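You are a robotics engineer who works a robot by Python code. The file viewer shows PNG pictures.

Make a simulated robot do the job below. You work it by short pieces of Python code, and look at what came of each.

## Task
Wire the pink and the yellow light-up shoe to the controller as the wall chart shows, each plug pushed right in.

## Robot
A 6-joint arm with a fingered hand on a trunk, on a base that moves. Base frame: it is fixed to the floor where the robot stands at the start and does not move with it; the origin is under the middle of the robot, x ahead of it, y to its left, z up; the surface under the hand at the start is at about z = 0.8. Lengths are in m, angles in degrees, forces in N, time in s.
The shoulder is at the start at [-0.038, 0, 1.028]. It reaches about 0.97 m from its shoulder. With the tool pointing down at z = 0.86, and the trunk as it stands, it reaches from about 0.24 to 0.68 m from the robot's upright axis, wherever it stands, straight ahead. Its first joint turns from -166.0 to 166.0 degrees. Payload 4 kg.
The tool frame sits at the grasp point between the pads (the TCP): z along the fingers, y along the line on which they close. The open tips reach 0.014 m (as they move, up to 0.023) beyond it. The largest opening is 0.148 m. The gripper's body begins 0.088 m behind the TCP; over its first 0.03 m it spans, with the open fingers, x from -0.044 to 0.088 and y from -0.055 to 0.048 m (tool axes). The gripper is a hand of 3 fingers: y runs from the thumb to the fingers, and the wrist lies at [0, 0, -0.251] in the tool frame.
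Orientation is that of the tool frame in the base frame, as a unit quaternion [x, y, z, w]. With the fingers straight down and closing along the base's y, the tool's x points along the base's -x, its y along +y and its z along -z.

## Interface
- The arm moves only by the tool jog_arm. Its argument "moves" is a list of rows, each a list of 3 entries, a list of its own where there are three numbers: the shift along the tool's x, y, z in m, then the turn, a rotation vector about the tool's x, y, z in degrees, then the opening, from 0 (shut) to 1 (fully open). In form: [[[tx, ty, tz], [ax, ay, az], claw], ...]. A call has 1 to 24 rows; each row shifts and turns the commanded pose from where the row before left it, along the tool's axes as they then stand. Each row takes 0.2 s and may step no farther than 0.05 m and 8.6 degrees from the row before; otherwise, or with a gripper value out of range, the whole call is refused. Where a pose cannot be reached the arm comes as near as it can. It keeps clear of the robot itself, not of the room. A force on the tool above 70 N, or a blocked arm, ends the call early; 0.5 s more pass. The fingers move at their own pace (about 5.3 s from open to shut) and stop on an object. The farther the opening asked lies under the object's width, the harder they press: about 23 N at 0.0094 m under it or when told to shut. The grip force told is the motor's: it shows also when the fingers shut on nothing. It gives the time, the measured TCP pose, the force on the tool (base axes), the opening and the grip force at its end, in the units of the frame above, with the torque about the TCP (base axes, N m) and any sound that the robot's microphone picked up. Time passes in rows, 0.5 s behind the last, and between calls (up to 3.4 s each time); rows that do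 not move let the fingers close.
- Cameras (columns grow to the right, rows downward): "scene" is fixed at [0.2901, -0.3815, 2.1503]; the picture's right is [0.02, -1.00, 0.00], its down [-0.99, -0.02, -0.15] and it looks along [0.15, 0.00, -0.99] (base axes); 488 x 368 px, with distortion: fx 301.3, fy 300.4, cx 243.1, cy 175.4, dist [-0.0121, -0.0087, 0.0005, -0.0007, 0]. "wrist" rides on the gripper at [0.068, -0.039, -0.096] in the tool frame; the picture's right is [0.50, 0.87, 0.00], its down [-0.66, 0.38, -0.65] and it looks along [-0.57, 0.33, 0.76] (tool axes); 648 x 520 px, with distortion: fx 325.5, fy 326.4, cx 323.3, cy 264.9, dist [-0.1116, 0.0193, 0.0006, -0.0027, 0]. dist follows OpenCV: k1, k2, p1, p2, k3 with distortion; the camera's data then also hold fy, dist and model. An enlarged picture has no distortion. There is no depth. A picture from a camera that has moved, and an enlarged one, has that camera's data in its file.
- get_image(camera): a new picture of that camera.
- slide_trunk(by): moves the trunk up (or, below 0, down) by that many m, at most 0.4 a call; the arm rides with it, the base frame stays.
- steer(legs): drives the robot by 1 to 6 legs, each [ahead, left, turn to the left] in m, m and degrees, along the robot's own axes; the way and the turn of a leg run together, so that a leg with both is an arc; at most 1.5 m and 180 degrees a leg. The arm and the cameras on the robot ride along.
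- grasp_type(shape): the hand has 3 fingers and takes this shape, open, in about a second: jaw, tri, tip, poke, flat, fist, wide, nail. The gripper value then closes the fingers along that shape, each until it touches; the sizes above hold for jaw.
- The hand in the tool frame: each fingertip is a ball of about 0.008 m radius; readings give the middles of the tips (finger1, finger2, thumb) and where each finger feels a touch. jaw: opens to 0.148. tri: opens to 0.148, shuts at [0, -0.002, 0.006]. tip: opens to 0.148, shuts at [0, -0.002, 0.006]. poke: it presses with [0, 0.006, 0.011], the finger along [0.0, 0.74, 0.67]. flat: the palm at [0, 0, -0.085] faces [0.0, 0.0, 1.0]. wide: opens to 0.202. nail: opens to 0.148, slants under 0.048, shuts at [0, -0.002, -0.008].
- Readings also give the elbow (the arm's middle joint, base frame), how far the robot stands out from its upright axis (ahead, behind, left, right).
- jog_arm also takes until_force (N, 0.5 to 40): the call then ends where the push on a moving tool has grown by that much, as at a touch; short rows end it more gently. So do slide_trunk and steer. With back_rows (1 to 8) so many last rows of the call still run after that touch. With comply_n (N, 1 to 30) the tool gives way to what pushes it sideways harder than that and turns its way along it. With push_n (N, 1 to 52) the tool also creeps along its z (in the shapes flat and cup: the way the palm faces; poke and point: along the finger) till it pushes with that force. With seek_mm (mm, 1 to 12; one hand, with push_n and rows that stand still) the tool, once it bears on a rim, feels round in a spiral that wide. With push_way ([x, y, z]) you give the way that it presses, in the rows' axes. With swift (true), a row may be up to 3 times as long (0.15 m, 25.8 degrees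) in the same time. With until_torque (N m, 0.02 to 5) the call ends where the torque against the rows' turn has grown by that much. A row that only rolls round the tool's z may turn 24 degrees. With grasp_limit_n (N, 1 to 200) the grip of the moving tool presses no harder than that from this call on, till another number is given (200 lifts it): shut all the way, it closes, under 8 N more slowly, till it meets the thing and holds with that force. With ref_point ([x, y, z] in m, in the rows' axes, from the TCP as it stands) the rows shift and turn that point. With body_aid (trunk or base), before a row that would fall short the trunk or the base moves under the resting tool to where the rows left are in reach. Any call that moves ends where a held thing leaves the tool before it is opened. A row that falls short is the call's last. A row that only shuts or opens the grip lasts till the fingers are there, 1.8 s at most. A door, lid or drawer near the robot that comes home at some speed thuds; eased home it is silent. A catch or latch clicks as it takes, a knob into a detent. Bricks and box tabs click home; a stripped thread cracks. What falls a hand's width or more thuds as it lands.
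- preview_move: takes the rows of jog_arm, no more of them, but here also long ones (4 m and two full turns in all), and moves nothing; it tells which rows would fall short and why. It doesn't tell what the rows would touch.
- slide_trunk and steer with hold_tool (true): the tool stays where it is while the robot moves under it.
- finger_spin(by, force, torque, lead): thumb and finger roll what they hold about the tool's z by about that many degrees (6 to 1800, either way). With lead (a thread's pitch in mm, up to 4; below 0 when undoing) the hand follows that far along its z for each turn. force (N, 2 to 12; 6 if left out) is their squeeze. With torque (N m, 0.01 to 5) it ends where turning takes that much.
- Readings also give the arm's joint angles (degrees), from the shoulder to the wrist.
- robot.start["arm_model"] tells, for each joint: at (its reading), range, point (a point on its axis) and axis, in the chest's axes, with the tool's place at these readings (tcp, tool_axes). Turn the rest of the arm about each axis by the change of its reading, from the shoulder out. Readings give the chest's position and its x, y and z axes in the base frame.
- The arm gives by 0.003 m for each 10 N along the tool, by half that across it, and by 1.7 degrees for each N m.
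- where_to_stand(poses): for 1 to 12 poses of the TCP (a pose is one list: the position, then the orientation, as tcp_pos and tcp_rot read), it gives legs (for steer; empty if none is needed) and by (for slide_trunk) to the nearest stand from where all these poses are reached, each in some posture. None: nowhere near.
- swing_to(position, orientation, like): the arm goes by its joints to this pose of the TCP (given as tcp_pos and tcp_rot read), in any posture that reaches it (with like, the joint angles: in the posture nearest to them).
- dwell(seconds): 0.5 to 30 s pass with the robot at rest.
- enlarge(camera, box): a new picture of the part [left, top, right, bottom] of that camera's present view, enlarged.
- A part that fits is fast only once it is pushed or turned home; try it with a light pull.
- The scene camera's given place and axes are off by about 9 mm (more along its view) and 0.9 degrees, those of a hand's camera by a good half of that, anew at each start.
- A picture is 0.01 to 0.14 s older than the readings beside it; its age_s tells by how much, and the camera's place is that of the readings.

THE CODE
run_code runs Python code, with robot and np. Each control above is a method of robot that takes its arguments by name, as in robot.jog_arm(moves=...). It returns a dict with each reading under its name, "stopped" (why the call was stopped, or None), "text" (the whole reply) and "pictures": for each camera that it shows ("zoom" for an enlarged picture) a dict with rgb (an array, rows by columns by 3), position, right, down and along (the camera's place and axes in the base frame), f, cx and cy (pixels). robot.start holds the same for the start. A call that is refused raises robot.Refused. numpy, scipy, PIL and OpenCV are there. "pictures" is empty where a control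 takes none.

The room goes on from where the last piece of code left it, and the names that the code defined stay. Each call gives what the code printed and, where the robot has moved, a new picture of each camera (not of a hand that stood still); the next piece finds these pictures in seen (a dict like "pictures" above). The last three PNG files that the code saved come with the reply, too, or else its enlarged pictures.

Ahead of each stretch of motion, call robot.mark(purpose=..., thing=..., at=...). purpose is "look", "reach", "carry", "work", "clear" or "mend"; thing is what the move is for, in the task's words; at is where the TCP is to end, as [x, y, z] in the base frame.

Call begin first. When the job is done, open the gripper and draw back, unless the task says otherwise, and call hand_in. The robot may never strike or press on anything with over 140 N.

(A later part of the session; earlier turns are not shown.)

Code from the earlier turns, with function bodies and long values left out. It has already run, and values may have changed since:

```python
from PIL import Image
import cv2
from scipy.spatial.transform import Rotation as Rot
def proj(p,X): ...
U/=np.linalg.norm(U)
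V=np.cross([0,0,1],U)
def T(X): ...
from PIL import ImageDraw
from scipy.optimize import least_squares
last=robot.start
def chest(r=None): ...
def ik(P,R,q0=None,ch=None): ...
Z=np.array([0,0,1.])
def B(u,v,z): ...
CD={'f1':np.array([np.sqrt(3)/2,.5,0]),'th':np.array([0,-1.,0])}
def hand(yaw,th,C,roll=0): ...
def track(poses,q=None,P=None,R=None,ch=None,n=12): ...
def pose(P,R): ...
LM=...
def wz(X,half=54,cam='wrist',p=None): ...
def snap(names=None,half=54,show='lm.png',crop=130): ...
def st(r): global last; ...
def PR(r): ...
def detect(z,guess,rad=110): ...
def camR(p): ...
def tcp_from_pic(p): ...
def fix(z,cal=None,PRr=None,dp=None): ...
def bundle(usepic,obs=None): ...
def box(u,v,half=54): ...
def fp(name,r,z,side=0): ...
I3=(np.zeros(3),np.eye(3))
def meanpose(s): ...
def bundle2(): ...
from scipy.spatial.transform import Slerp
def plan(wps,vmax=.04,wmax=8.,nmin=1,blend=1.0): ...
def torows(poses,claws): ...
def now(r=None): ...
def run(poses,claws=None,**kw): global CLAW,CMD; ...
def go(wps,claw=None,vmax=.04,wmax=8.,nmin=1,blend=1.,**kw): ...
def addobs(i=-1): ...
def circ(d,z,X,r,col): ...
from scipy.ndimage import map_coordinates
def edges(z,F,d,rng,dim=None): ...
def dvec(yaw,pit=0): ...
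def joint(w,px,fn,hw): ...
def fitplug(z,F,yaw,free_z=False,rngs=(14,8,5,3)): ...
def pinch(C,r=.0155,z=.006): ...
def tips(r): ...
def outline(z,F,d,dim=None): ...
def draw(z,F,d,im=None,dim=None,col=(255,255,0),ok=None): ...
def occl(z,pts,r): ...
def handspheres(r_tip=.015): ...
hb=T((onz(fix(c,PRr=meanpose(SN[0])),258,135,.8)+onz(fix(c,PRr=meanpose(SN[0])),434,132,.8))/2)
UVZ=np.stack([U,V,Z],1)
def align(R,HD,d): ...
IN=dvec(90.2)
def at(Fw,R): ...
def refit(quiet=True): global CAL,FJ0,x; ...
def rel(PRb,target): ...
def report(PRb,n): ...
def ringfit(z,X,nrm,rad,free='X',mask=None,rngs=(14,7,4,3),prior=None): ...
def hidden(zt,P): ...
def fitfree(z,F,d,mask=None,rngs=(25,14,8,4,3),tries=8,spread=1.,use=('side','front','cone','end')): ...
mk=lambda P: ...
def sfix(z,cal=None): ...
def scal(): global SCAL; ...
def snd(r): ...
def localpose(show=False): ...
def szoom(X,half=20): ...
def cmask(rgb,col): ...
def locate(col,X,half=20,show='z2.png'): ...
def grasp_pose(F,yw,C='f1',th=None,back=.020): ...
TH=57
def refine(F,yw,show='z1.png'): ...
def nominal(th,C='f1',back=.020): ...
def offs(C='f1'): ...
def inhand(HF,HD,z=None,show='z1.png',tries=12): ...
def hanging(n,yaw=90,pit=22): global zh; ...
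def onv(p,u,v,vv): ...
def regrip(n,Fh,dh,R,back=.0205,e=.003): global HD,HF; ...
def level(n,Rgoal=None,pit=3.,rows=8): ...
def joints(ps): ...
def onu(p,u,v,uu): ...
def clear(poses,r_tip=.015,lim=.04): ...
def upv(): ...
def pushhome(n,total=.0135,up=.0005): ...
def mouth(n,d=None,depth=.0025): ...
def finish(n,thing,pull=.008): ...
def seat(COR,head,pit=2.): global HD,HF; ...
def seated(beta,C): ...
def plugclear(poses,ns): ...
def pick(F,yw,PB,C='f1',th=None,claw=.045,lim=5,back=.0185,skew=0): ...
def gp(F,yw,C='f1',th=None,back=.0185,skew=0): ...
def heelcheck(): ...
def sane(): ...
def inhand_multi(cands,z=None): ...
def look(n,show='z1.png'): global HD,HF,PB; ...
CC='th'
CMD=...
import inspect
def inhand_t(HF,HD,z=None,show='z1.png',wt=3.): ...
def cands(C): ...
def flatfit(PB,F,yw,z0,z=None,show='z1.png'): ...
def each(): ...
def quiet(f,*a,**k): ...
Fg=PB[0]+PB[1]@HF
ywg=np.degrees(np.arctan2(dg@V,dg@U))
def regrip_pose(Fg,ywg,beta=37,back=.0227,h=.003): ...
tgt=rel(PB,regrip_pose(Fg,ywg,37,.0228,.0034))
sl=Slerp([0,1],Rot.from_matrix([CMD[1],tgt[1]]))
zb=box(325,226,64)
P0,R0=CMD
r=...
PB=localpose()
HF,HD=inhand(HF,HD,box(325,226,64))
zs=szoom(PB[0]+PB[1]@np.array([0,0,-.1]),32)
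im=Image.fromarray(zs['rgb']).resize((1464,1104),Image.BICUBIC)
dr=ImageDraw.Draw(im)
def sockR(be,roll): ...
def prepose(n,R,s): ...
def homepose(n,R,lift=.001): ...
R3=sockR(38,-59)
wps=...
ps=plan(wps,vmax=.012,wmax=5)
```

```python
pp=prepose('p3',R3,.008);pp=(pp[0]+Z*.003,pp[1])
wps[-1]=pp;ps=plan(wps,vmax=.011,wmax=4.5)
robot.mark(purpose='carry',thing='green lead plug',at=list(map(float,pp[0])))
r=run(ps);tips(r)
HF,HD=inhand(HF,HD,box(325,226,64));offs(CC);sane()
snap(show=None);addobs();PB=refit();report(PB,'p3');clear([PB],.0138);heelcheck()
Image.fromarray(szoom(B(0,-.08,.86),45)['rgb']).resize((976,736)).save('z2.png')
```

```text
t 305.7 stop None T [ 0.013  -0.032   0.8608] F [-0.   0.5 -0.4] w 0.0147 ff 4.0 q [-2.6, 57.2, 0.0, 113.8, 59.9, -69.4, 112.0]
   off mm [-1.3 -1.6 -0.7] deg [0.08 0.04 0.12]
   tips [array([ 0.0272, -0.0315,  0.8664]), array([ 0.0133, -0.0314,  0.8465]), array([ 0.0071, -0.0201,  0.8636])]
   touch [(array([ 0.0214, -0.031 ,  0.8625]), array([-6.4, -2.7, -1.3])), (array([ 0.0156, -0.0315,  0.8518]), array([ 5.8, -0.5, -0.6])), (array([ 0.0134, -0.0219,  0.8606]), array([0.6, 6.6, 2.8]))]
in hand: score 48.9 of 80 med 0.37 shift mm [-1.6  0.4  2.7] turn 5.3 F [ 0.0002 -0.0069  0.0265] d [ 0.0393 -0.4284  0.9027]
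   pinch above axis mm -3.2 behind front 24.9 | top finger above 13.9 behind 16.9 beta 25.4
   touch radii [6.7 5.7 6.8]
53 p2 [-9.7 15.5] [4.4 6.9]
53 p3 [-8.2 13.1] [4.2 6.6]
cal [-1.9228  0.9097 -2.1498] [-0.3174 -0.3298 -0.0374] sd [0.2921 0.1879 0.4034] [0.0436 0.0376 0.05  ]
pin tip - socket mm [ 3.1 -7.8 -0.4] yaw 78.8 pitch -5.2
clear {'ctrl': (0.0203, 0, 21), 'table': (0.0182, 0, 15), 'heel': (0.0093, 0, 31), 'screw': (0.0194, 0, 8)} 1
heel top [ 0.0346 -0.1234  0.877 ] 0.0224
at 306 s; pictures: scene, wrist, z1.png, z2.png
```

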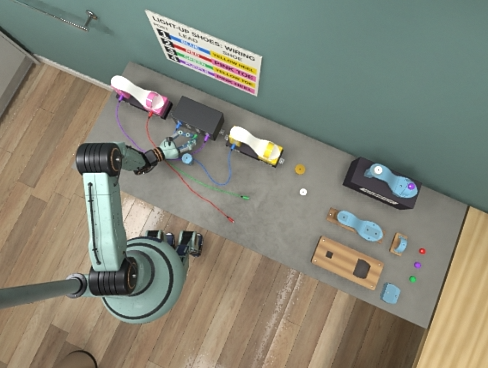

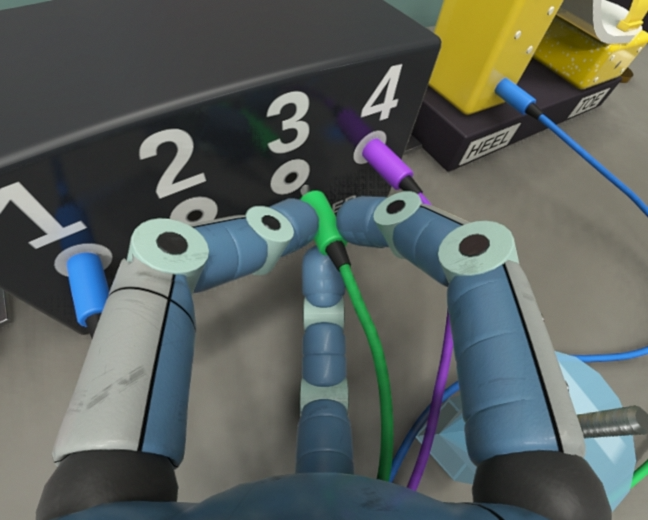

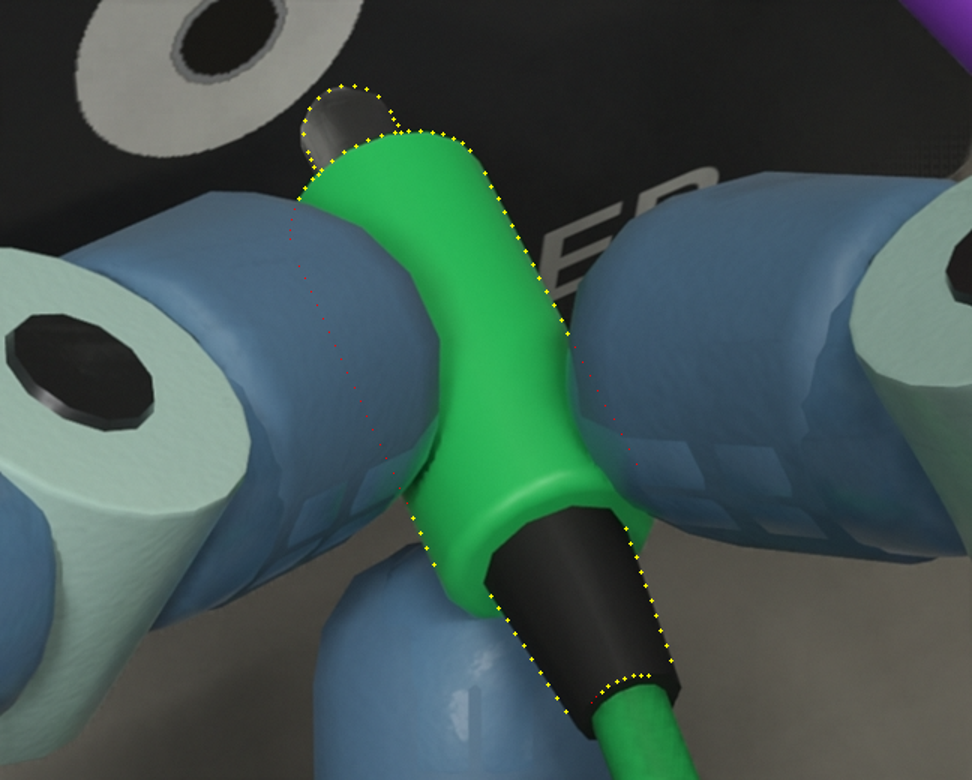

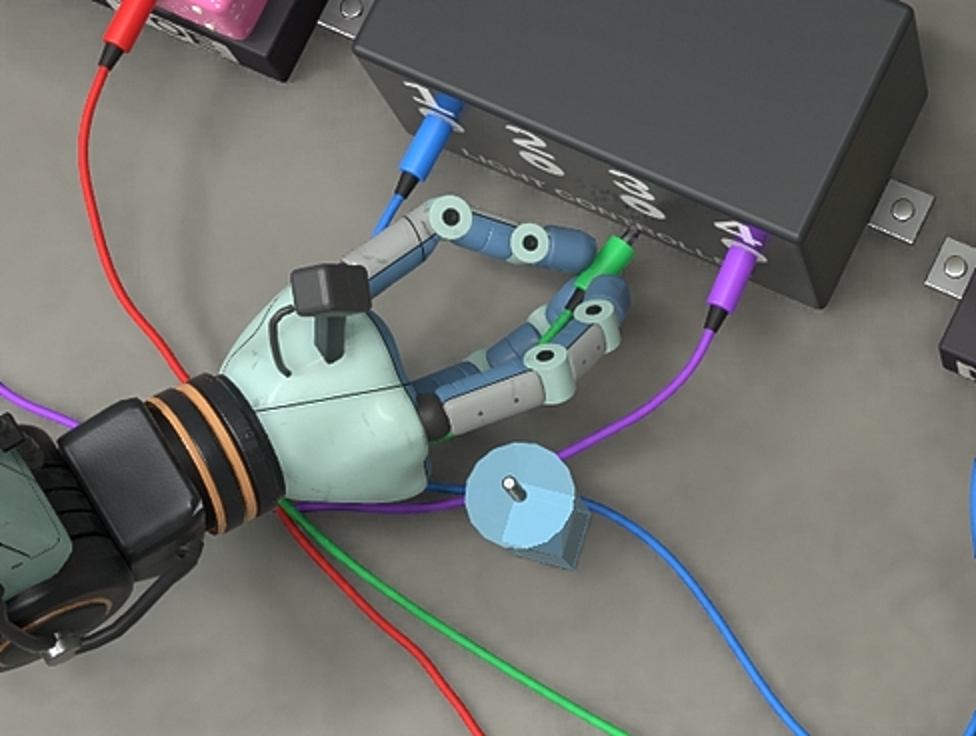

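```python
def inhand_d(HF,HD,ref,z=None,show='z1.png',sd=.0004,tries=10,spread=.06):
    """ref: a point on the axis 20 mm behind the front whose depth is known"""
    z=fix(z or box(325,226,64),PRr=I3);best=None;rs=np.random.RandomState(0)
    a1=np.cross(HD,Z);a1/=np.linalg.norm(a1);a2=np.cross(HD,a1);view=ref-z['position'];view/=np.linalg.norm(view);c0=HF-HD*.02;c0=c0-view*((c0-ref)@view)
    def get(y):
        dd=HD+a1*y[3]+a2*y[4];dd/=np.linalg.norm(dd);return c0+y[:3]+dd*.02,dd
    for tr in range(tries):
        y=np.zeros(5)
        if tr:y=rs.randn(5)*[.0004,.0004,.0004,spread,spread]
        for rng in(16,10,7,5,4,3):
            e,n,ok,K=edges(z,*get(y),rng);ok&=~occl(z,outline(z,*get(y))[0],last)
            if rng>8 or NOPIN:ok&=(K!='pin')&(K!='tip')
            s=least_squares(lambda y:np.r_[((proj(z,outline(z,*get(y))[0])-e)*n).sum(1)[ok],np.full(16,y[:3]@view/sd*rng/5)],y,x_scale=[1e-3]*3+[.05]*2,loss='soft_l1',f_scale=rng/5,max_nfev=12);y=s.x
        res=s.fun[:-16];sc=np.exp(-res**2/1.5).sum()
        if best is None or sc>best[0]:best=(sc,get(y),ok,np.median(abs(res)),y[:3]@view)
    f,d=best[1];print('fit: score',round(best[0],1),'of',best[2].sum(),'med',round(best[3],2),'depth off',round(best[4]*1000,1),'F',f,'d',d)
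    if show:draw(z,f,d,ok=best[2]).resize((972,780)).save(show)
    return f,d
NOPIN=False
REF=np.array([0.0013,-0.009,0.023])-.02*np.array([0.0162,-0.5076,0.8614])
HF,HD=inhand_d(HF,HD,REF);offs(CC);sane();each();report(PB,'p3');print(last['fingertips'])
```

```text
fit: score 48.8 of 80 med 0.65 depth off 0.3 F [ 0.0014 -0.0075  0.0242] d [ 0.0285 -0.4235  0.9055]
   pinch above axis mm -4.8 behind front 23.1 | top finger above 12.3 behind 15.3 beta 25.1
   touch radii [5.8 7.6 5.1]
   behind 22.9 radial 12.9 [ 0.0281 -0.031   0.8668]
   behind 23.4 radial 13.3 [ 0.0141 -0.0309  0.8468]
   behind 15.3 radial 12.3 [ 0.008  -0.0195  0.864 ]
pin tip - socket mm [ 2.1 -9.2  1.5] yaw 78.8 pitch -5.9
[[0.0123, 0.0074, 0.0056], [-0.012, 0.0058, 0.005], [-0.0003, -0.0122, 0.0052]]
at 306 s; pictures: z1.png
```

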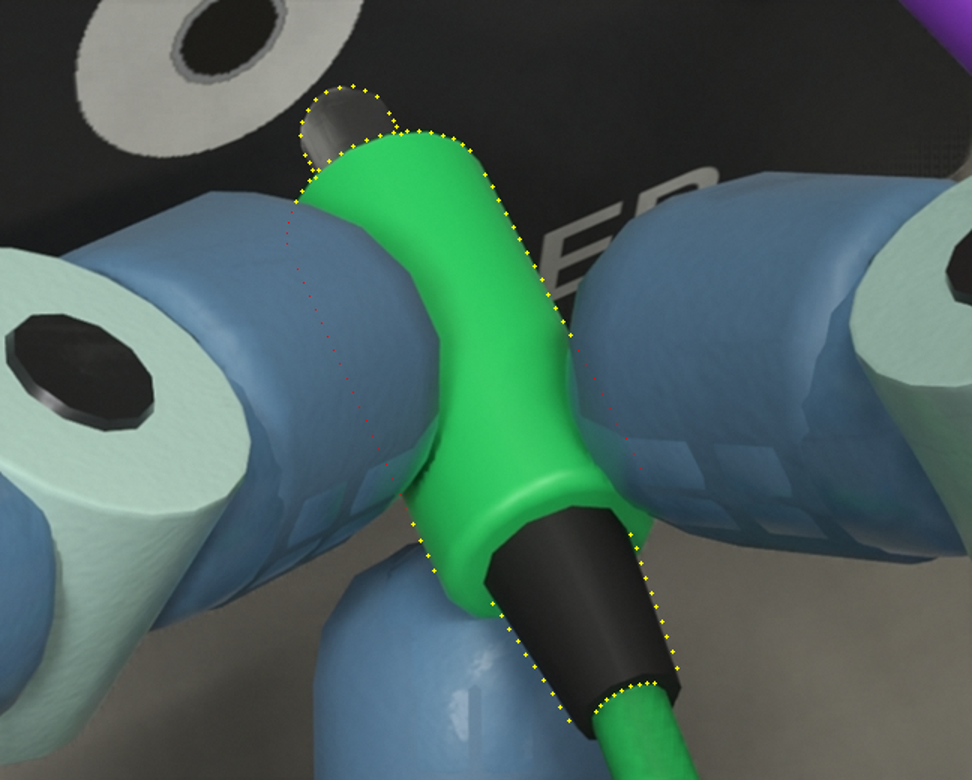

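```python
def handover(poses,name='a.png'):
    zs=szoom(B(.0,-.10,.88),24);im=Image.fromarray(zs['rgb']).resize((1464,1104),Image.BICUBIC);dr=ImageDraw.Draw(im)
    for (P,R),col in zip(poses,[(255,0,0),(255,255,0)]):
        for zz,rr in((-.088,.046),(-.094,.049),(-.115,.049)):
            for t in np.radians(np.arange(0,180,5)):
                p=proj(zs,P+R@np.array([rr*np.cos(t),rr*np.sin(t),zz]))[0]*3+1;dr.ellipse([p[0]-2,p[1]-2,p[0]+2,p[1]+2],fill=col)
        for t in last['fingertips']:
            p=proj(zs,P+R@np.array(t))[0]*3+1;dr.ellipse([p[0]-3,p[1]-3,p[0]+3,p[1]+3],fill=col)
    for t in np.radians(np.arange(0,360,10)):
        p=proj(zs,B(hb[0]+.0225*np.cos(t),hb[1]+.0225*np.sin(t),.878))[0]*3+1;dr.ellipse([p[0]-2,p[1]-2,p[0]+2,p[1]+2],fill=(255,0,255))
    im.save(name)
handover([PB,homepose('p3',sockR(36,-60))])
w=fix(robot.get_image(camera='wrist')['pictures']['wrist'],PRr=PB);im=Image.fromarray(w['rgb']).resize((1296,1040));dr=ImageDraw.Draw(im)
for t in np.radians(np.arange(0,360,10)):
    p=proj(w,B(hb[0]+.0225*np.cos(t),hb[1]+.0225*np.sin(t),.878))[0]*2+.5;dr.ellipse([p[0]-2,p[1]-2,p[0]+2,p[1]+2],fill=(255,0,255))
im.save('b.png')
for be in(33,35,37):
  for roll in(-58,-62,-66):
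    R=sockR(be,roll);out=[]
    for p_ in (prepose('p3',R,0),homepose('p3',R)):
        o=quiet(clear,[p_],.0138);out.append([o[k][0] for k in('heel','screw','table','ctrl')]+plugclear([p_],['p1','p4']))
    print(be,roll,out)
```

```text
33 -58 [[-0.0009, 0.0149, 0.0146, 0.0131, 25, 27], [-0.0024, 0.0148, 0.0129, 0.0036, 18, 23]]
33 -62 [[0.0005, 0.0173, 0.0125, 0.0131, 21, 28], [-0.0012, 0.0169, 0.011, 0.0036, 14, 24]]
33 -66 [[0.0019, 0.0196, 0.0106, 0.0131, 19, 29], [0.0001, 0.0189, 0.0093, 0.0036, 11, 25]]
35 -58 [[0.0031, 0.0189, 0.0161, 0.0125, 24, 28], [0.0008, 0.0179, 0.0138, 0.0032, 16, 23]]
35 -62 [[0.0047, 0.0214, 0.0139, 0.0125, 19, 29], [0.0022, 0.0201, 0.0119, 0.0032, 12, 24]]
35 -66 [[0.0062, 0.0239, 0.0118, 0.0125, 16, 30], [0.0035, 0.0222, 0.01, 0.0032, 8, 25]]
37 -58 [[0.0073, 0.0229, 0.0177, 0.0117, 22, 30], [0.004, 0.021, 0.0148, 0.0027, 14, 24]]
37 -62 [[0.0088, 0.0256, 0.0152, 0.0117, 18, 31], [0.0055, 0.0233, 0.0127, 0.0027, 10, 24]]
37 -66 [[0.0104, 0.0282, 0.013, 0.0117, 14, 31], [0.0069, 0.0256, 0.0108, 0.0027, 6, 25]]
at 306 s; pictures: a.png, b.png
```

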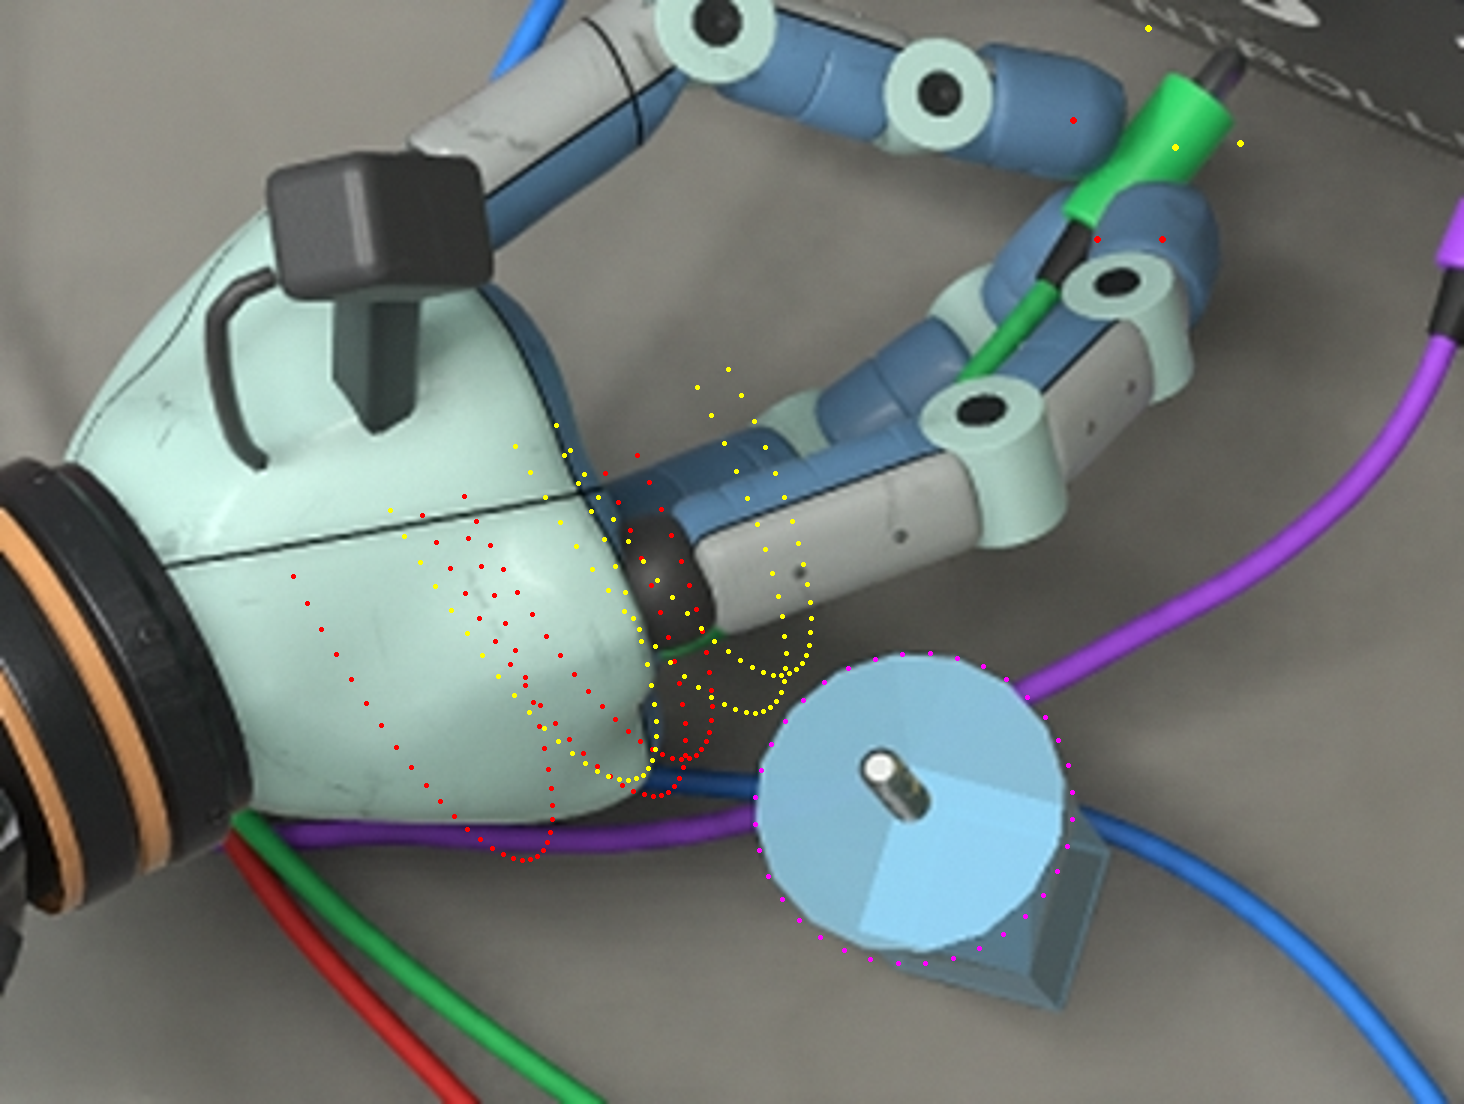

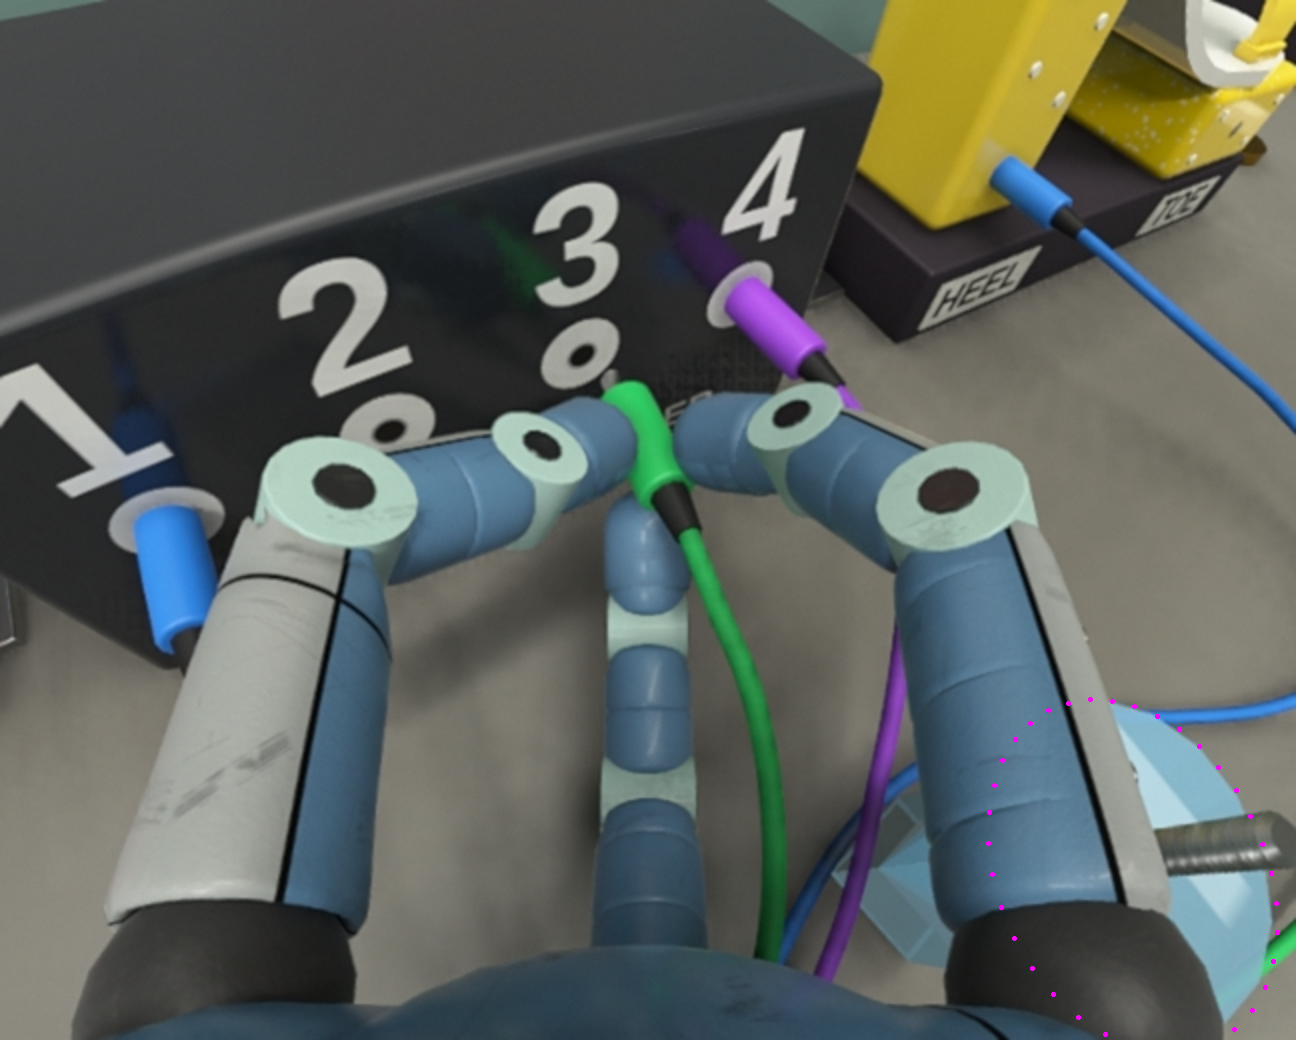

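```python
R3=sockR(36.5,-62)
def ballpose(n,R,depth):return (LM[n]+IN*(depth-.0022)-R@(HF+HD*.0075),R)
P0_,R0_=rel(PB,ballpose('p3',R3,.003))
robot.mark(purpose='work',thing='green plug into controller port 3',at=list(map(float,rel(PB,homepose('p3',R3))[0])))
ps=plan([(P0_-IN*.0065,R0_)],vmax=.004,wmax=3)+[(P0_-IN*s,R0_) for s in(.004,.002,.0008,0)]
r=run(ps,until_force=4);tips(r)
def look2(n):
    global HF,HD,PB
    HF,HD=inhand_d(HF,HD,REF,tries=6);offs(CC);PB=localpose();report(PB,n);print('   ball',((PB[0]+PB[1]@(HF+HD*.0075)-LM[n])@UVZ*1000).round(1));clear([PB],.0138)
look2('p3')
```

```text
t 307.5 stop None T [ 0.0123 -0.0199  0.8584] F [-0.2 -1.8  0.3] w 0.014 ff 3.3 q [-2.3, 58.8, 0.0, 111.4, 59.3, -70.4, 108.8]
   off mm [-0.8 -1.5 -1.2] deg [-0.14 -0.01 -0.24]
   tips [array([ 0.0247, -0.0193,  0.8632]), array([ 0.0135, -0.0195,  0.8438]), array([ 0.0063, -0.0083,  0.8606])]
   touch [(array([ 0.0215, -0.0189,  0.8599]), array([-4.4, -1.3, -0.4])), (array([ 0.0151, -0.0193,  0.8494]), array([ 5.7, -1. , -0.7])), (array([ 0.0125, -0.0102,  0.8572]), array([-0.1,  6.8,  2.7]))]
fit: score 52.3 of 75 med 0.54 depth off 0.1 F [ 0.0019 -0.0077  0.0236] d [ 0.0549 -0.4454  0.8936]
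   pinch above axis mm -4.1 behind front 22.9 | top finger above 12.3 behind 14.5 beta 26.5
no landmark
pin tip - socket mm [-0.   2.  -0.2] yaw 80.3 pitch -3.5
   ball [-0.4 -0.1 -0. ]
clear {'ctrl': (0.0094, 0, 21), 'table': (0.014, 0, 15), 'heel': (0.0084, 0, 31), 'screw': (0.0255, 0, 30)} 1
at 308 s; pictures: scene, wrist, z1.png
```

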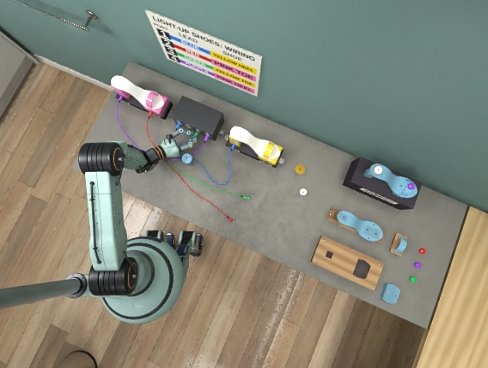

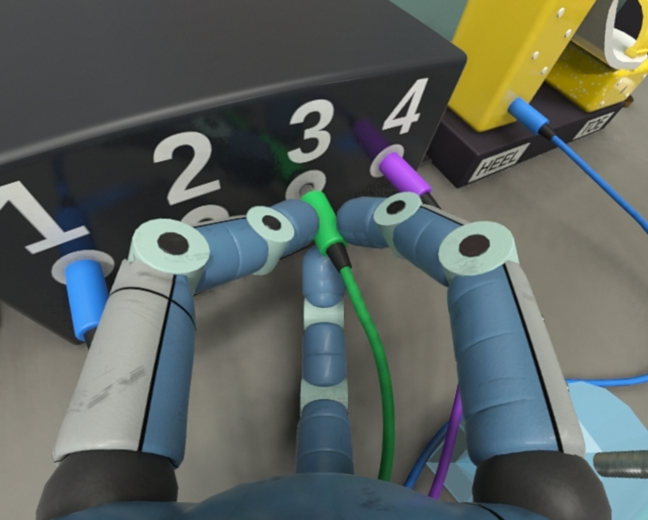

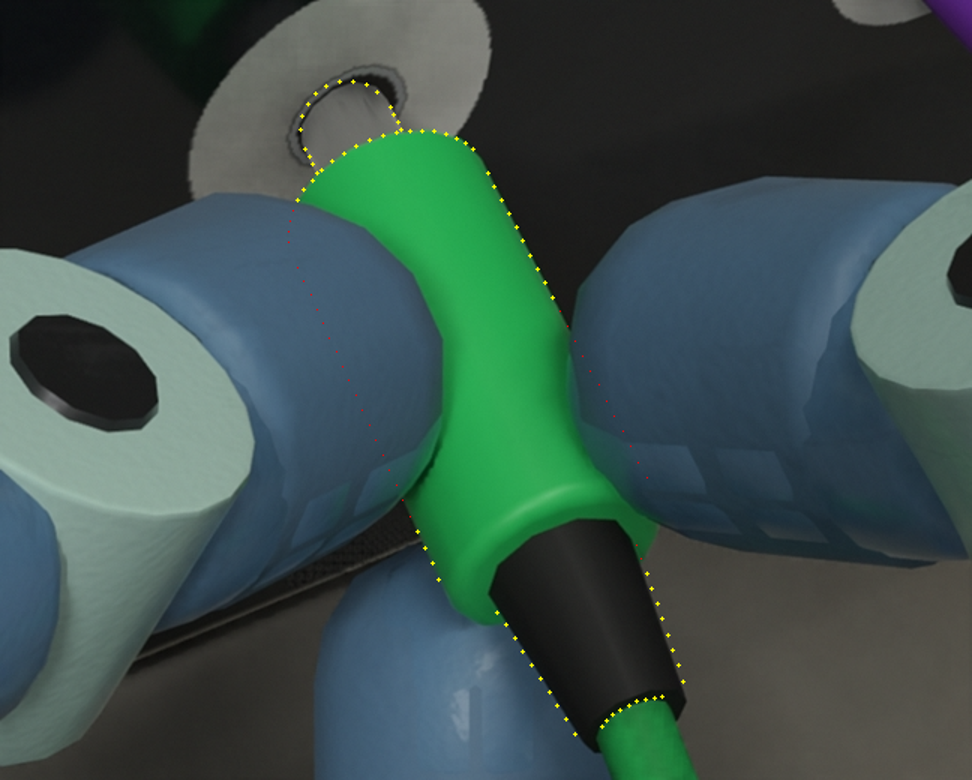

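```python
P0,R0=CMD;lat=U*.0048-Z*.0016
ps=[(P0+IN*a_+lat*b_,R0) for a_,b_ in((.001,0),(.0018,.15),(.0023,.35),(.0028,.55),(.0032,.75),(.0036,.9),(.004,1))]
r=run(ps,until_force=9);snd(r);tips(r);look2('p3');heelcheck()
```

```text
t 309.4 stop None T [ 0.0176 -0.0177  0.8557] F [-3.5 -5.8  1.8] w 0.0132 ff 5.3 q [-1.6, 59.1, 0.0, 111.2, 58.6, -70.4, 108.9]
   off mm [-0.3 -3.6 -1.8] deg [-0.11 -0.05 -0.18]
   tips [array([ 0.0309, -0.0182,  0.8614]), array([ 0.02  , -0.0182,  0.8417]), array([ 0.0117, -0.0084,  0.8584])]
   touch [(array([ 0.0263, -0.0171,  0.8587]), array([-4.6, -3. , -0.7])), (array([ 0.0207, -0.0177,  0.8476]), array([ 5.5, -1.9, -1. ])), (array([ 0.0178, -0.0085,  0.8554]), array([0.3, 5.5, 4. ]))]
fit: score 50.4 of 70 med 0.47 depth off 0.1 F [ 0.0016 -0.0096  0.0217] d [ 0.0385 -0.583   0.8116]
   pinch above axis mm -3.9 behind front 23.5 | top finger above 11.6 behind 14.0 beta 35.7
no landmark
pin tip - socket mm [ 1.3  3.8 -0.8] yaw 88.9 pitch -0.0
   ball [ 1.2  1.6 -0.8]
clear {'ctrl': (0.0075, 0, 21), 'table': (0.0117, 0, 15), 'heel': (0.0034, 0, 31), 'screw': (0.0207, 0, 30)} 1
heel top [ 0.0346 -0.1234  0.877 ] 0.0224
at 309 s; pictures: scene, wrist, z1.png
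```

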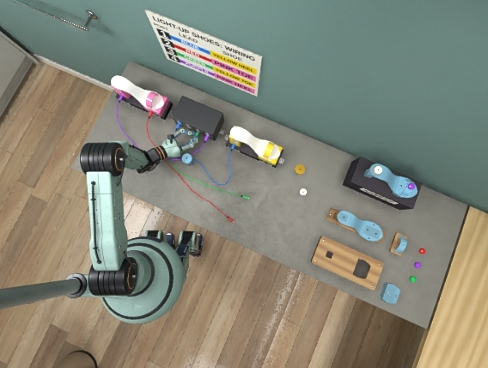

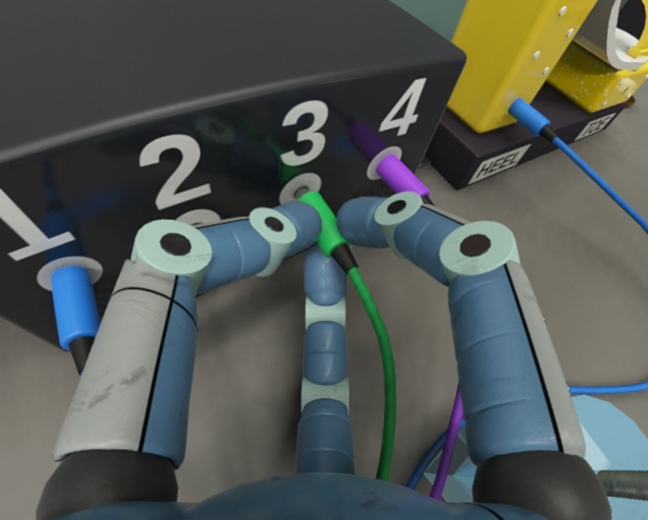

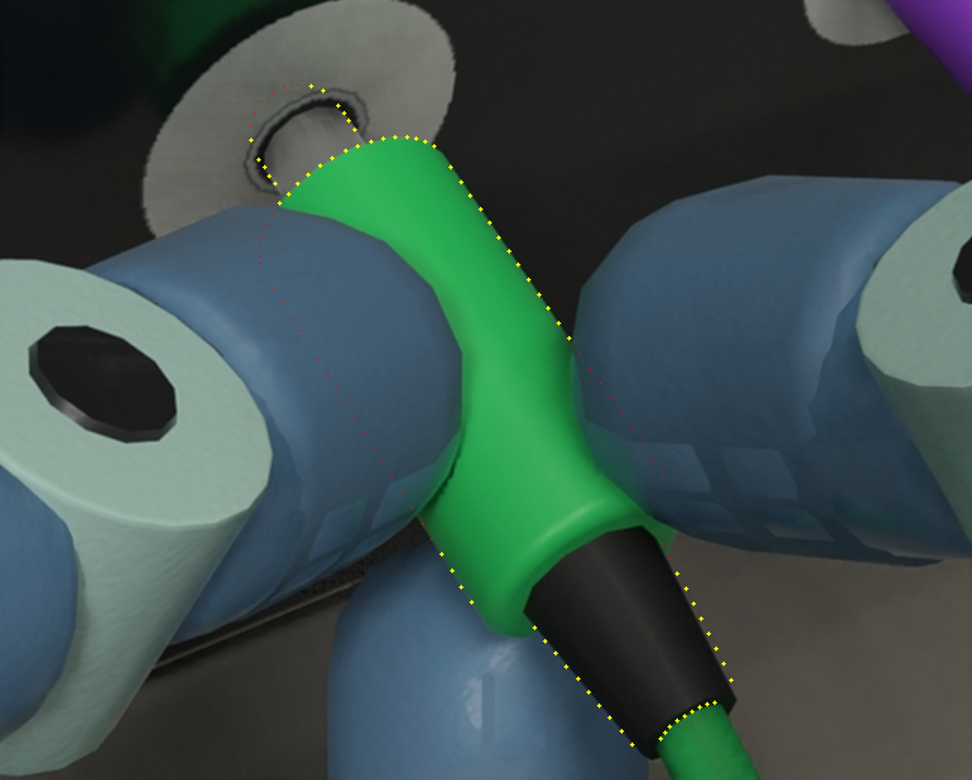

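```python
P0,R0=CMD;k=6;NOPIN=True
r=run([(P0+(IN*.009+upv()*.0008)*(i+1)/k,R0) for i in range(k)],0.0,grasp_limit_n=10,until_force=16);snd(r);tips(r);look2('p3');heelcheck()
```

```text
t 311.0 stop None T [ 0.0157 -0.0112  0.8556] F [-2.5 -9.7  3.2] w 0.0124 ff 9.9 q [-1.3, 59.4, 0.0, 109.7, 58.7, -69.7, 107.8]
   off mm [-1.1 -5.9 -2.1] deg [-0.11 -0.05 -0.26]
   >> heard: snap
   tips [array([ 0.0298, -0.0117,  0.8613]), array([ 0.0185, -0.0116,  0.8419]), array([ 0.0112, -0.0029,  0.8582])]
   touch [(array([ 0.0254, -0.0115,  0.8573]), array([-5.7, -1.8, -0.9])), (array([ 0.0195, -0.0114,  0.8471]), array([ 5.1, -1.3, -0.9])), (array([ 0.0169, -0.0026,  0.8551]), array([0. , 5.1, 4.1]))]
fit: score 42.9 of 59 med 0.43 depth off 0.2 F [ 0.0018 -0.0081  0.021 ] d [ 0.0656 -0.5843  0.8089]
   pinch above axis mm -3.3 behind front 22.2 | top finger above 11.4 behind 13.6 beta 35.8
no landmark
pin tip - socket mm [ 0.7  8.9 -0.5] yaw 88.2 pitch 1.4
   ball [ 0.7  6.7 -0.6]
clear {'ctrl': (0.0008, 0, 21), 'table': (0.0118, 0, 15), 'heel': (0.0065, 0, 31), 'screw': (0.0246, 0, 30)} 1
heel top [ 0.0346 -0.1234  0.877 ] 0.0224
at 311 s; pictures: scene, wrist, z1.png
```

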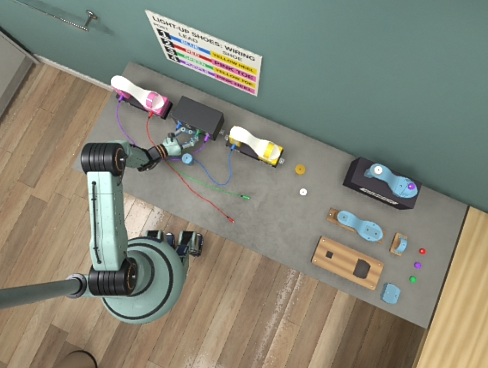

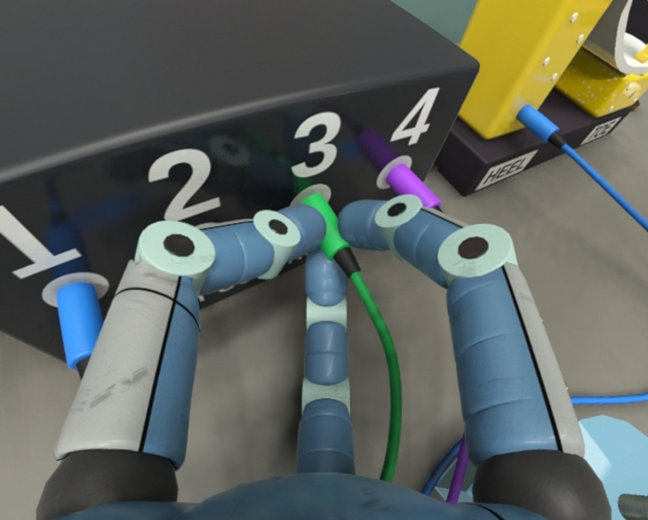

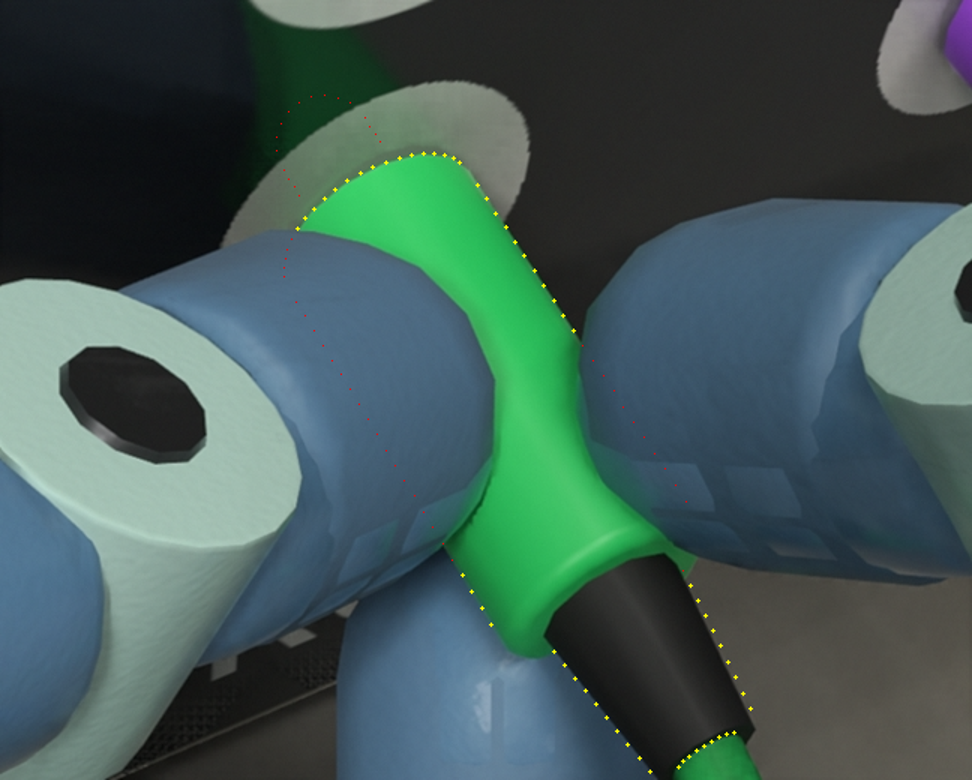

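```python
def ringgap(z=None,show='z2.png'):
    z=fix(z or box(320,205,54),PRr=I3);d=PB[1].T@IN;a=np.cross(d,Z);a/=np.linalg.norm(a);b=np.cross(d,a);ts=np.radians(np.arange(0,360,5));N=np.cos(ts)[:,None]*a+np.sin(ts)[:,None]*b
    g=cv2.GaussianBlur(z['rgb'].astype(np.float32),(0,0),.8);y=np.array([.0005,.011,0]);view=HF-z['position'];side=np.cross(view,d);side/=np.linalg.norm(side)
    pts=lambda y:HF+d*y[0]+N*y[1]+side*y[2]
    far=(N@(view/np.linalg.norm(view)))>-.15
    for rng in(14,8,4,3):
        P=pts(y);p=proj(z,P);n=proj(z,P+N*1e-4)-p;n/=np.linalg.norm(n,axis=1)[:,None];s=np.arange(-rng,rng+.01,.25);q=p[:,None]+n[:,None]*s[None,:,None]
        v=np.stack([map_coordinates(g[...,c],[q[...,1],q[...,0]],order=1,mode='nearest') for c in range(3)],-1);gr=np.linalg.norm(v[:,6:]-v[:,:-6],axis=2);e=p+n*s[gr.argmax(1)+3][:,None];ok=far&~occl(z,P,last)&(gr.max(1)>20)
        y=least_squares(lambda y:((proj(z,pts(y))-e)*n).sum(1)[ok],y,x_scale=1e-3,loss='soft_l1').x
    im=Image.fromarray(z['rgb']);dr=ImageDraw.Draw(im)
    for p in proj(z,pts(y))[ok]:dr.ellipse([p[0]-1,p[1]-1,p[0]+1,p[1]+1],fill=(255,255,0))
    draw(z,HF,HD,im,ok=np.zeros(200,bool)).save(show);print('gap, ring radius, side mm',(y*1000).round(2),ok.sum())
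ringgap()
```

```text
gap, ring radius, side mm [ -4.64  25.03 -15.  ] 1
at 311 s; pictures: z2.png
```

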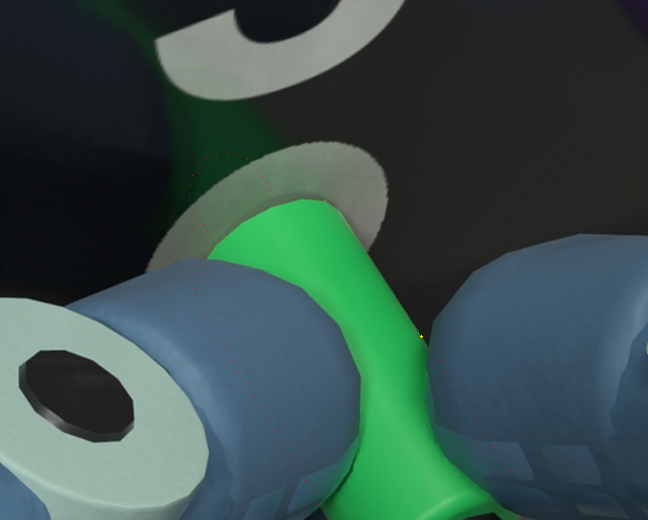

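```python
exec(inspect.getsource(ringgap).replace('[.0005,.011,0]','[.0005,.0092,0]'))
ringgap()
```

```text
gap, ring radius, side mm [ 14.97 -29.86  39.57] 0
at 311 s; pictures: z2.png
```

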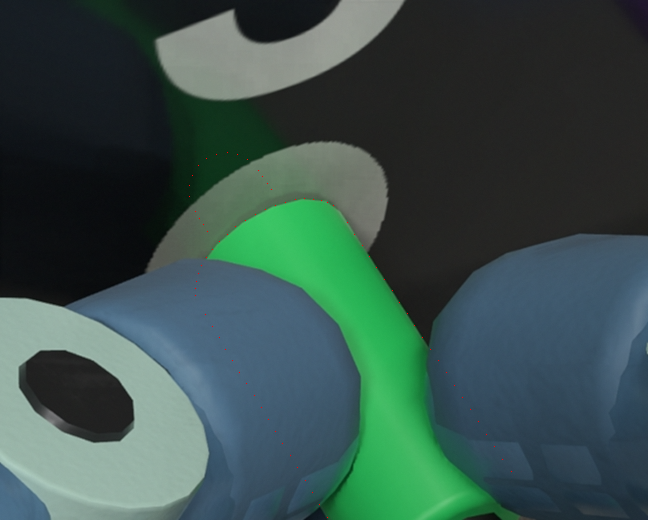

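```python
def ringgap(z=None,show='z2.png'):
    z=fix(z or box(320,205,54),PRr=I3);d=PB[1].T@IN;a=np.cross(d,Z);a/=np.linalg.norm(a);b=np.cross(d,a);ts=np.radians(np.arange(0,360,5));N=np.cos(ts)[:,None]*a+np.sin(ts)[:,None]*b
    g=cv2.GaussianBlur(z['rgb'].astype(np.float32),(0,0),.8);y=np.array([.0005,.0098,0]);view=HF-z['position'];side=np.cross(view,d);side/=np.linalg.norm(side)
    pts=lambda y:HF+d*y[0]+N*y[1]+side*y[2]
    far=(N@(view/np.linalg.norm(view)))<.1
    for rng in(14,8,4,3):
        P=pts(y);p=proj(z,P);n=proj(z,P+N*1e-4)-p;n/=np.linalg.norm(n,axis=1)[:,None];s=np.arange(-rng,rng+.01,.25);q=p[:,None]+n[:,None]*s[None,:,None]
        v=np.stack([map_coordinates(g[...,c],[q[...,1],q[...,0]],order=1,mode='nearest') for c in range(3)],-1);gr=np.linalg.norm(v[:,6:]-v[:,:-6],axis=2);e=p+n*s[gr.argmax(1)+3][:,None];ok=far&~occl(z,P,last)&(gr.max(1)>20)
        y=least_squares(lambda y:((proj(z,pts(y))-e)*n).sum(1)[ok],y,x_scale=1e-3,loss='soft_l1').x
    im=Image.fromarray(z['rgb']);dr=ImageDraw.Draw(im)
    for p in proj(z,pts(y))[ok]:dr.ellipse([p[0]-1,p[1]-1,p[0]+1,p[1]+1],fill=(255,255,0))
    draw(z,HF,HD,im,ok=np.zeros(200,bool)).save(show);print('gap, ring radius, side mm',(y*1000).round(2),ok.sum())
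ringgap()
CC='f1';Fn,ywn=locate('green',B(.355,-.16,.806),show='z3.png');CC='th';print(T(Fn),ywn)
```

```text
gap, ring radius, side mm [ 0.87 10.09  0.09] 29
plug [ 0.346  -0.1649  0.806   9.7241] 0.25 65
[ 0.346  -0.1649  0.806 ] 9.724121770575138
at 311 s; pictures: z2.png, z3.png
```

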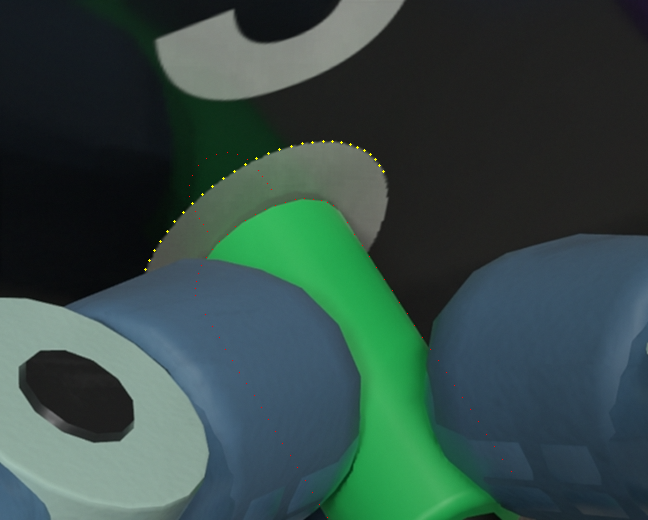

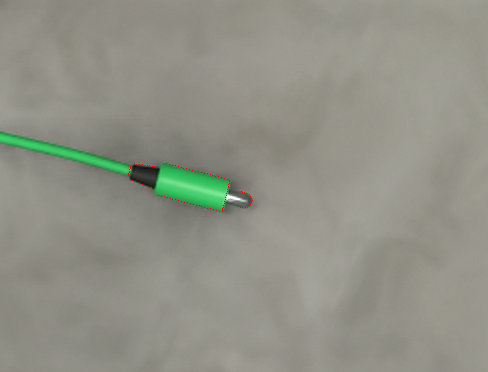

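```python
def gapof(n,show=None):
    global HF,HD,occl
    keep=(HF,HD);f=PB[1].T@(LM[n]-IN*.0003-PB[0]);d=PB[1].T@IN
    w=fix(robot.get_image(camera='wrist')['pictures']['wrist'],PRr=I3);u_,v_=proj(w,f-d*.012)[0];z=box(u_,v_,90 if np.linalg.norm(f-w['position'])<.13 else 60)
    try:
        HF,HD=inhand_d(f,d,f-d*.02,z,show=None,sd=.001,tries=6,spread=.01);print(n,end=' ');ringgap(z,show or 'z2.png')
    finally:HF,HD=keep
gapof('p1','z1.png');gapof('p4','z2.png')
```

```text
fit: score 50.5 of 59 med 0.23 depth off -0.6 F [-0.0412 -0.0735 -0.0272] d [ 0.0143 -0.5805  0.8141]
p1 gap, ring radius, side mm [ 0.8  10.04  0.27] 39
fit: score 48.2 of 59 med 0.31 depth off 0.1 F [0.0242 0.0246 0.0443] d [ 0.0109 -0.6081  0.7938]
p4 gap, ring radius, side mm [ 0.93 10.08 -0.3 ] 39
at 311 s; pictures: z1.png, z2.png
```

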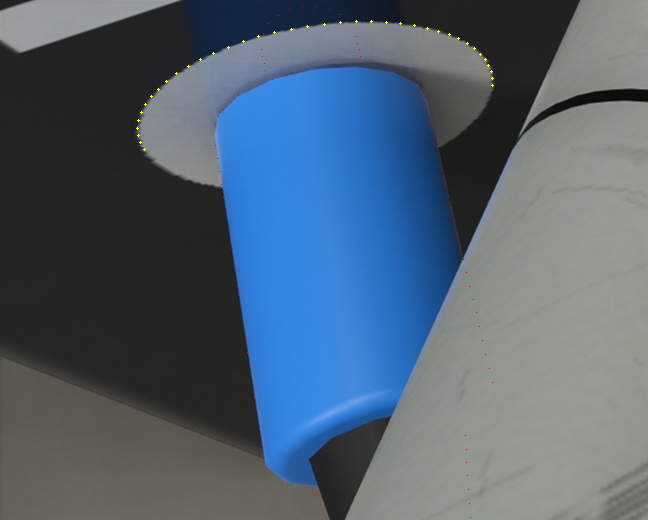

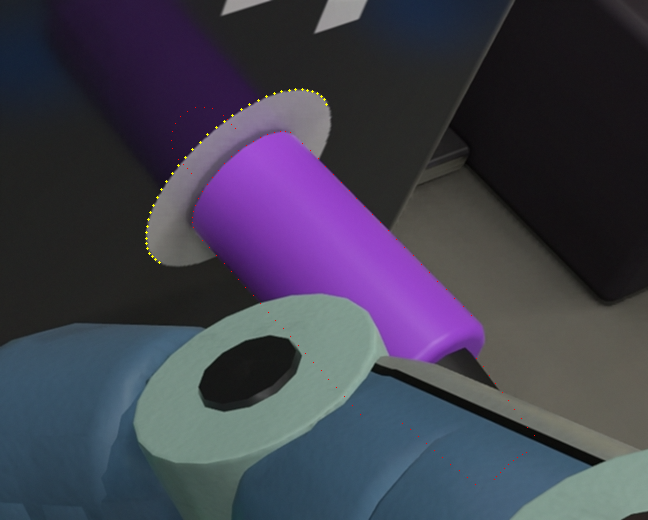

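```python
def plugclear(poses,ns,r_tip=.0133):
    S=handspheres(r_tip);out=[]
    for n in ns:
        pts=np.array([[*(LM[n]-IN*s-Z*(max(0,s-.036)**2*3)),.006 if s<.022 else .004 if s<.03 else .003] for s in np.arange(0,.075,.004)])
        out.append(round(1000*min((np.linalg.norm((P+S[:,:3]@R.T)[:,None]-pts[None,:,:3],axis=2)-S[:,3:]-pts[None,:,3]).min() for P,R in poses),1))
    return out
keep=list(CMD);Ph=PB[0]-IN*.002;CMD=[Ph,PB[1]];up_=upv()
for w1,be1,ro1 in((up_*.012,38,-58),(up_*.012+Z*.002-IN*.002,39,-55),(up_*.010+Z*.004-IN*.003,40,-52),(up_*.009+Z*.005-IN*.005,42,-48)):
    wp=[(Ph+w1,sockR(be1,ro1)),(Ph+w1+np.array(-U*.008+Z*.025-IN*.004),sockR(44,-45)),(Ph+w1-U*.008+Z*.07-IN*.01,sockR(44,-45))]
    ps=plan(wp,vmax=.006,wmax=4);o=quiet(clear,ps,.018);print([o[k][0] for k in('heel','screw','table','ctrl')],plugclear(ps,['p1','p3','p4'],.018))
CMD=keep
Pg,Rg=gp(Fn,ywn,'f1');clear([(Pg,Rg)],.019);print(TH)
```

```text
[0.0068, 0.0246, 0.0115, -0.0001] [np.float64(10.5), np.float64(0.2), np.float64(23.5)]
[0.0067, 0.0244, 0.0117, 0.0004] [np.float64(10.8), np.float64(0.8), np.float64(23.3)]
[0.0064, 0.0241, 0.0118, 0.0004] [np.float64(11.0), np.float64(1.2), np.float64(23.1)]
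[0.0063, 0.024, 0.0116, 0.0004] [np.float64(10.9), np.float64(1.3), np.float64(22.8)]
clear {'table': (-0.0029, 0, 12)} 1
57
at 311 s; pictures: none, as the robot has not moved
```

```python
P0,R0=CMD
r=run([(P0-IN*s*.0065+up_*.0008*s,R0) for s in(.4,.8,1,1)],grasp_limit_n=6);snd(r);tips(r);print(r.get('mean force'))
look2('p3');ringgap()
```

```text
t 312.3 stop None T [ 0.0157 -0.0125  0.8574] F [-1.6 -0.7  0.9] w 0.0118 ff 4.3 q [-1.4, 59.2, 0.0, 110.3, 58.6, -70.0, 108.3]
   off mm [-0.9 -1.1 -1. ] deg [-0.04  0.01 -0.17]
   tips [array([ 0.0287, -0.0114,  0.862 ]), array([ 0.0167, -0.0125,  0.8431]), array([ 0.0103, -0.0029,  0.8599])]
   touch [(array([ 0.0246, -0.0114,  0.8593]), array([-4.3, -1.9, -1.3])), (array([ 0.0184, -0.0124,  0.8494]), array([ 6.4, -1.1, -1. ])), (array([ 0.0149, -0.003 ,  0.8571]), array([-0.3,  4.3,  3.1]))]
None
fit: score 30.9 of 58 med 0.91 depth off 0.0 F [ 0.0103 -0.0146  0.006 ] d [ 0.508  -0.8591  0.0621]
   pinch above axis mm -1.1 behind front 23.5 | top finger above 6.9 behind 8.6 beta 85.9
no landmark
pin tip - socket mm [-11.7  -4.7  22.2] yaw 120.6 pitch 47.9
   ball [-11.   -6.   20.6]
clear {'ctrl': (0.0026, 0, 21), 'table': (0.0132, 0, 15), 'heel': (0.0063, 0, 31), 'screw': (0.0242, 0, 30)} 1
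gap, ring radius, side mm [-13.55  55.51 -46.38] 0
at 312 s; pictures: scene, wrist, z1.png, z2.png
```

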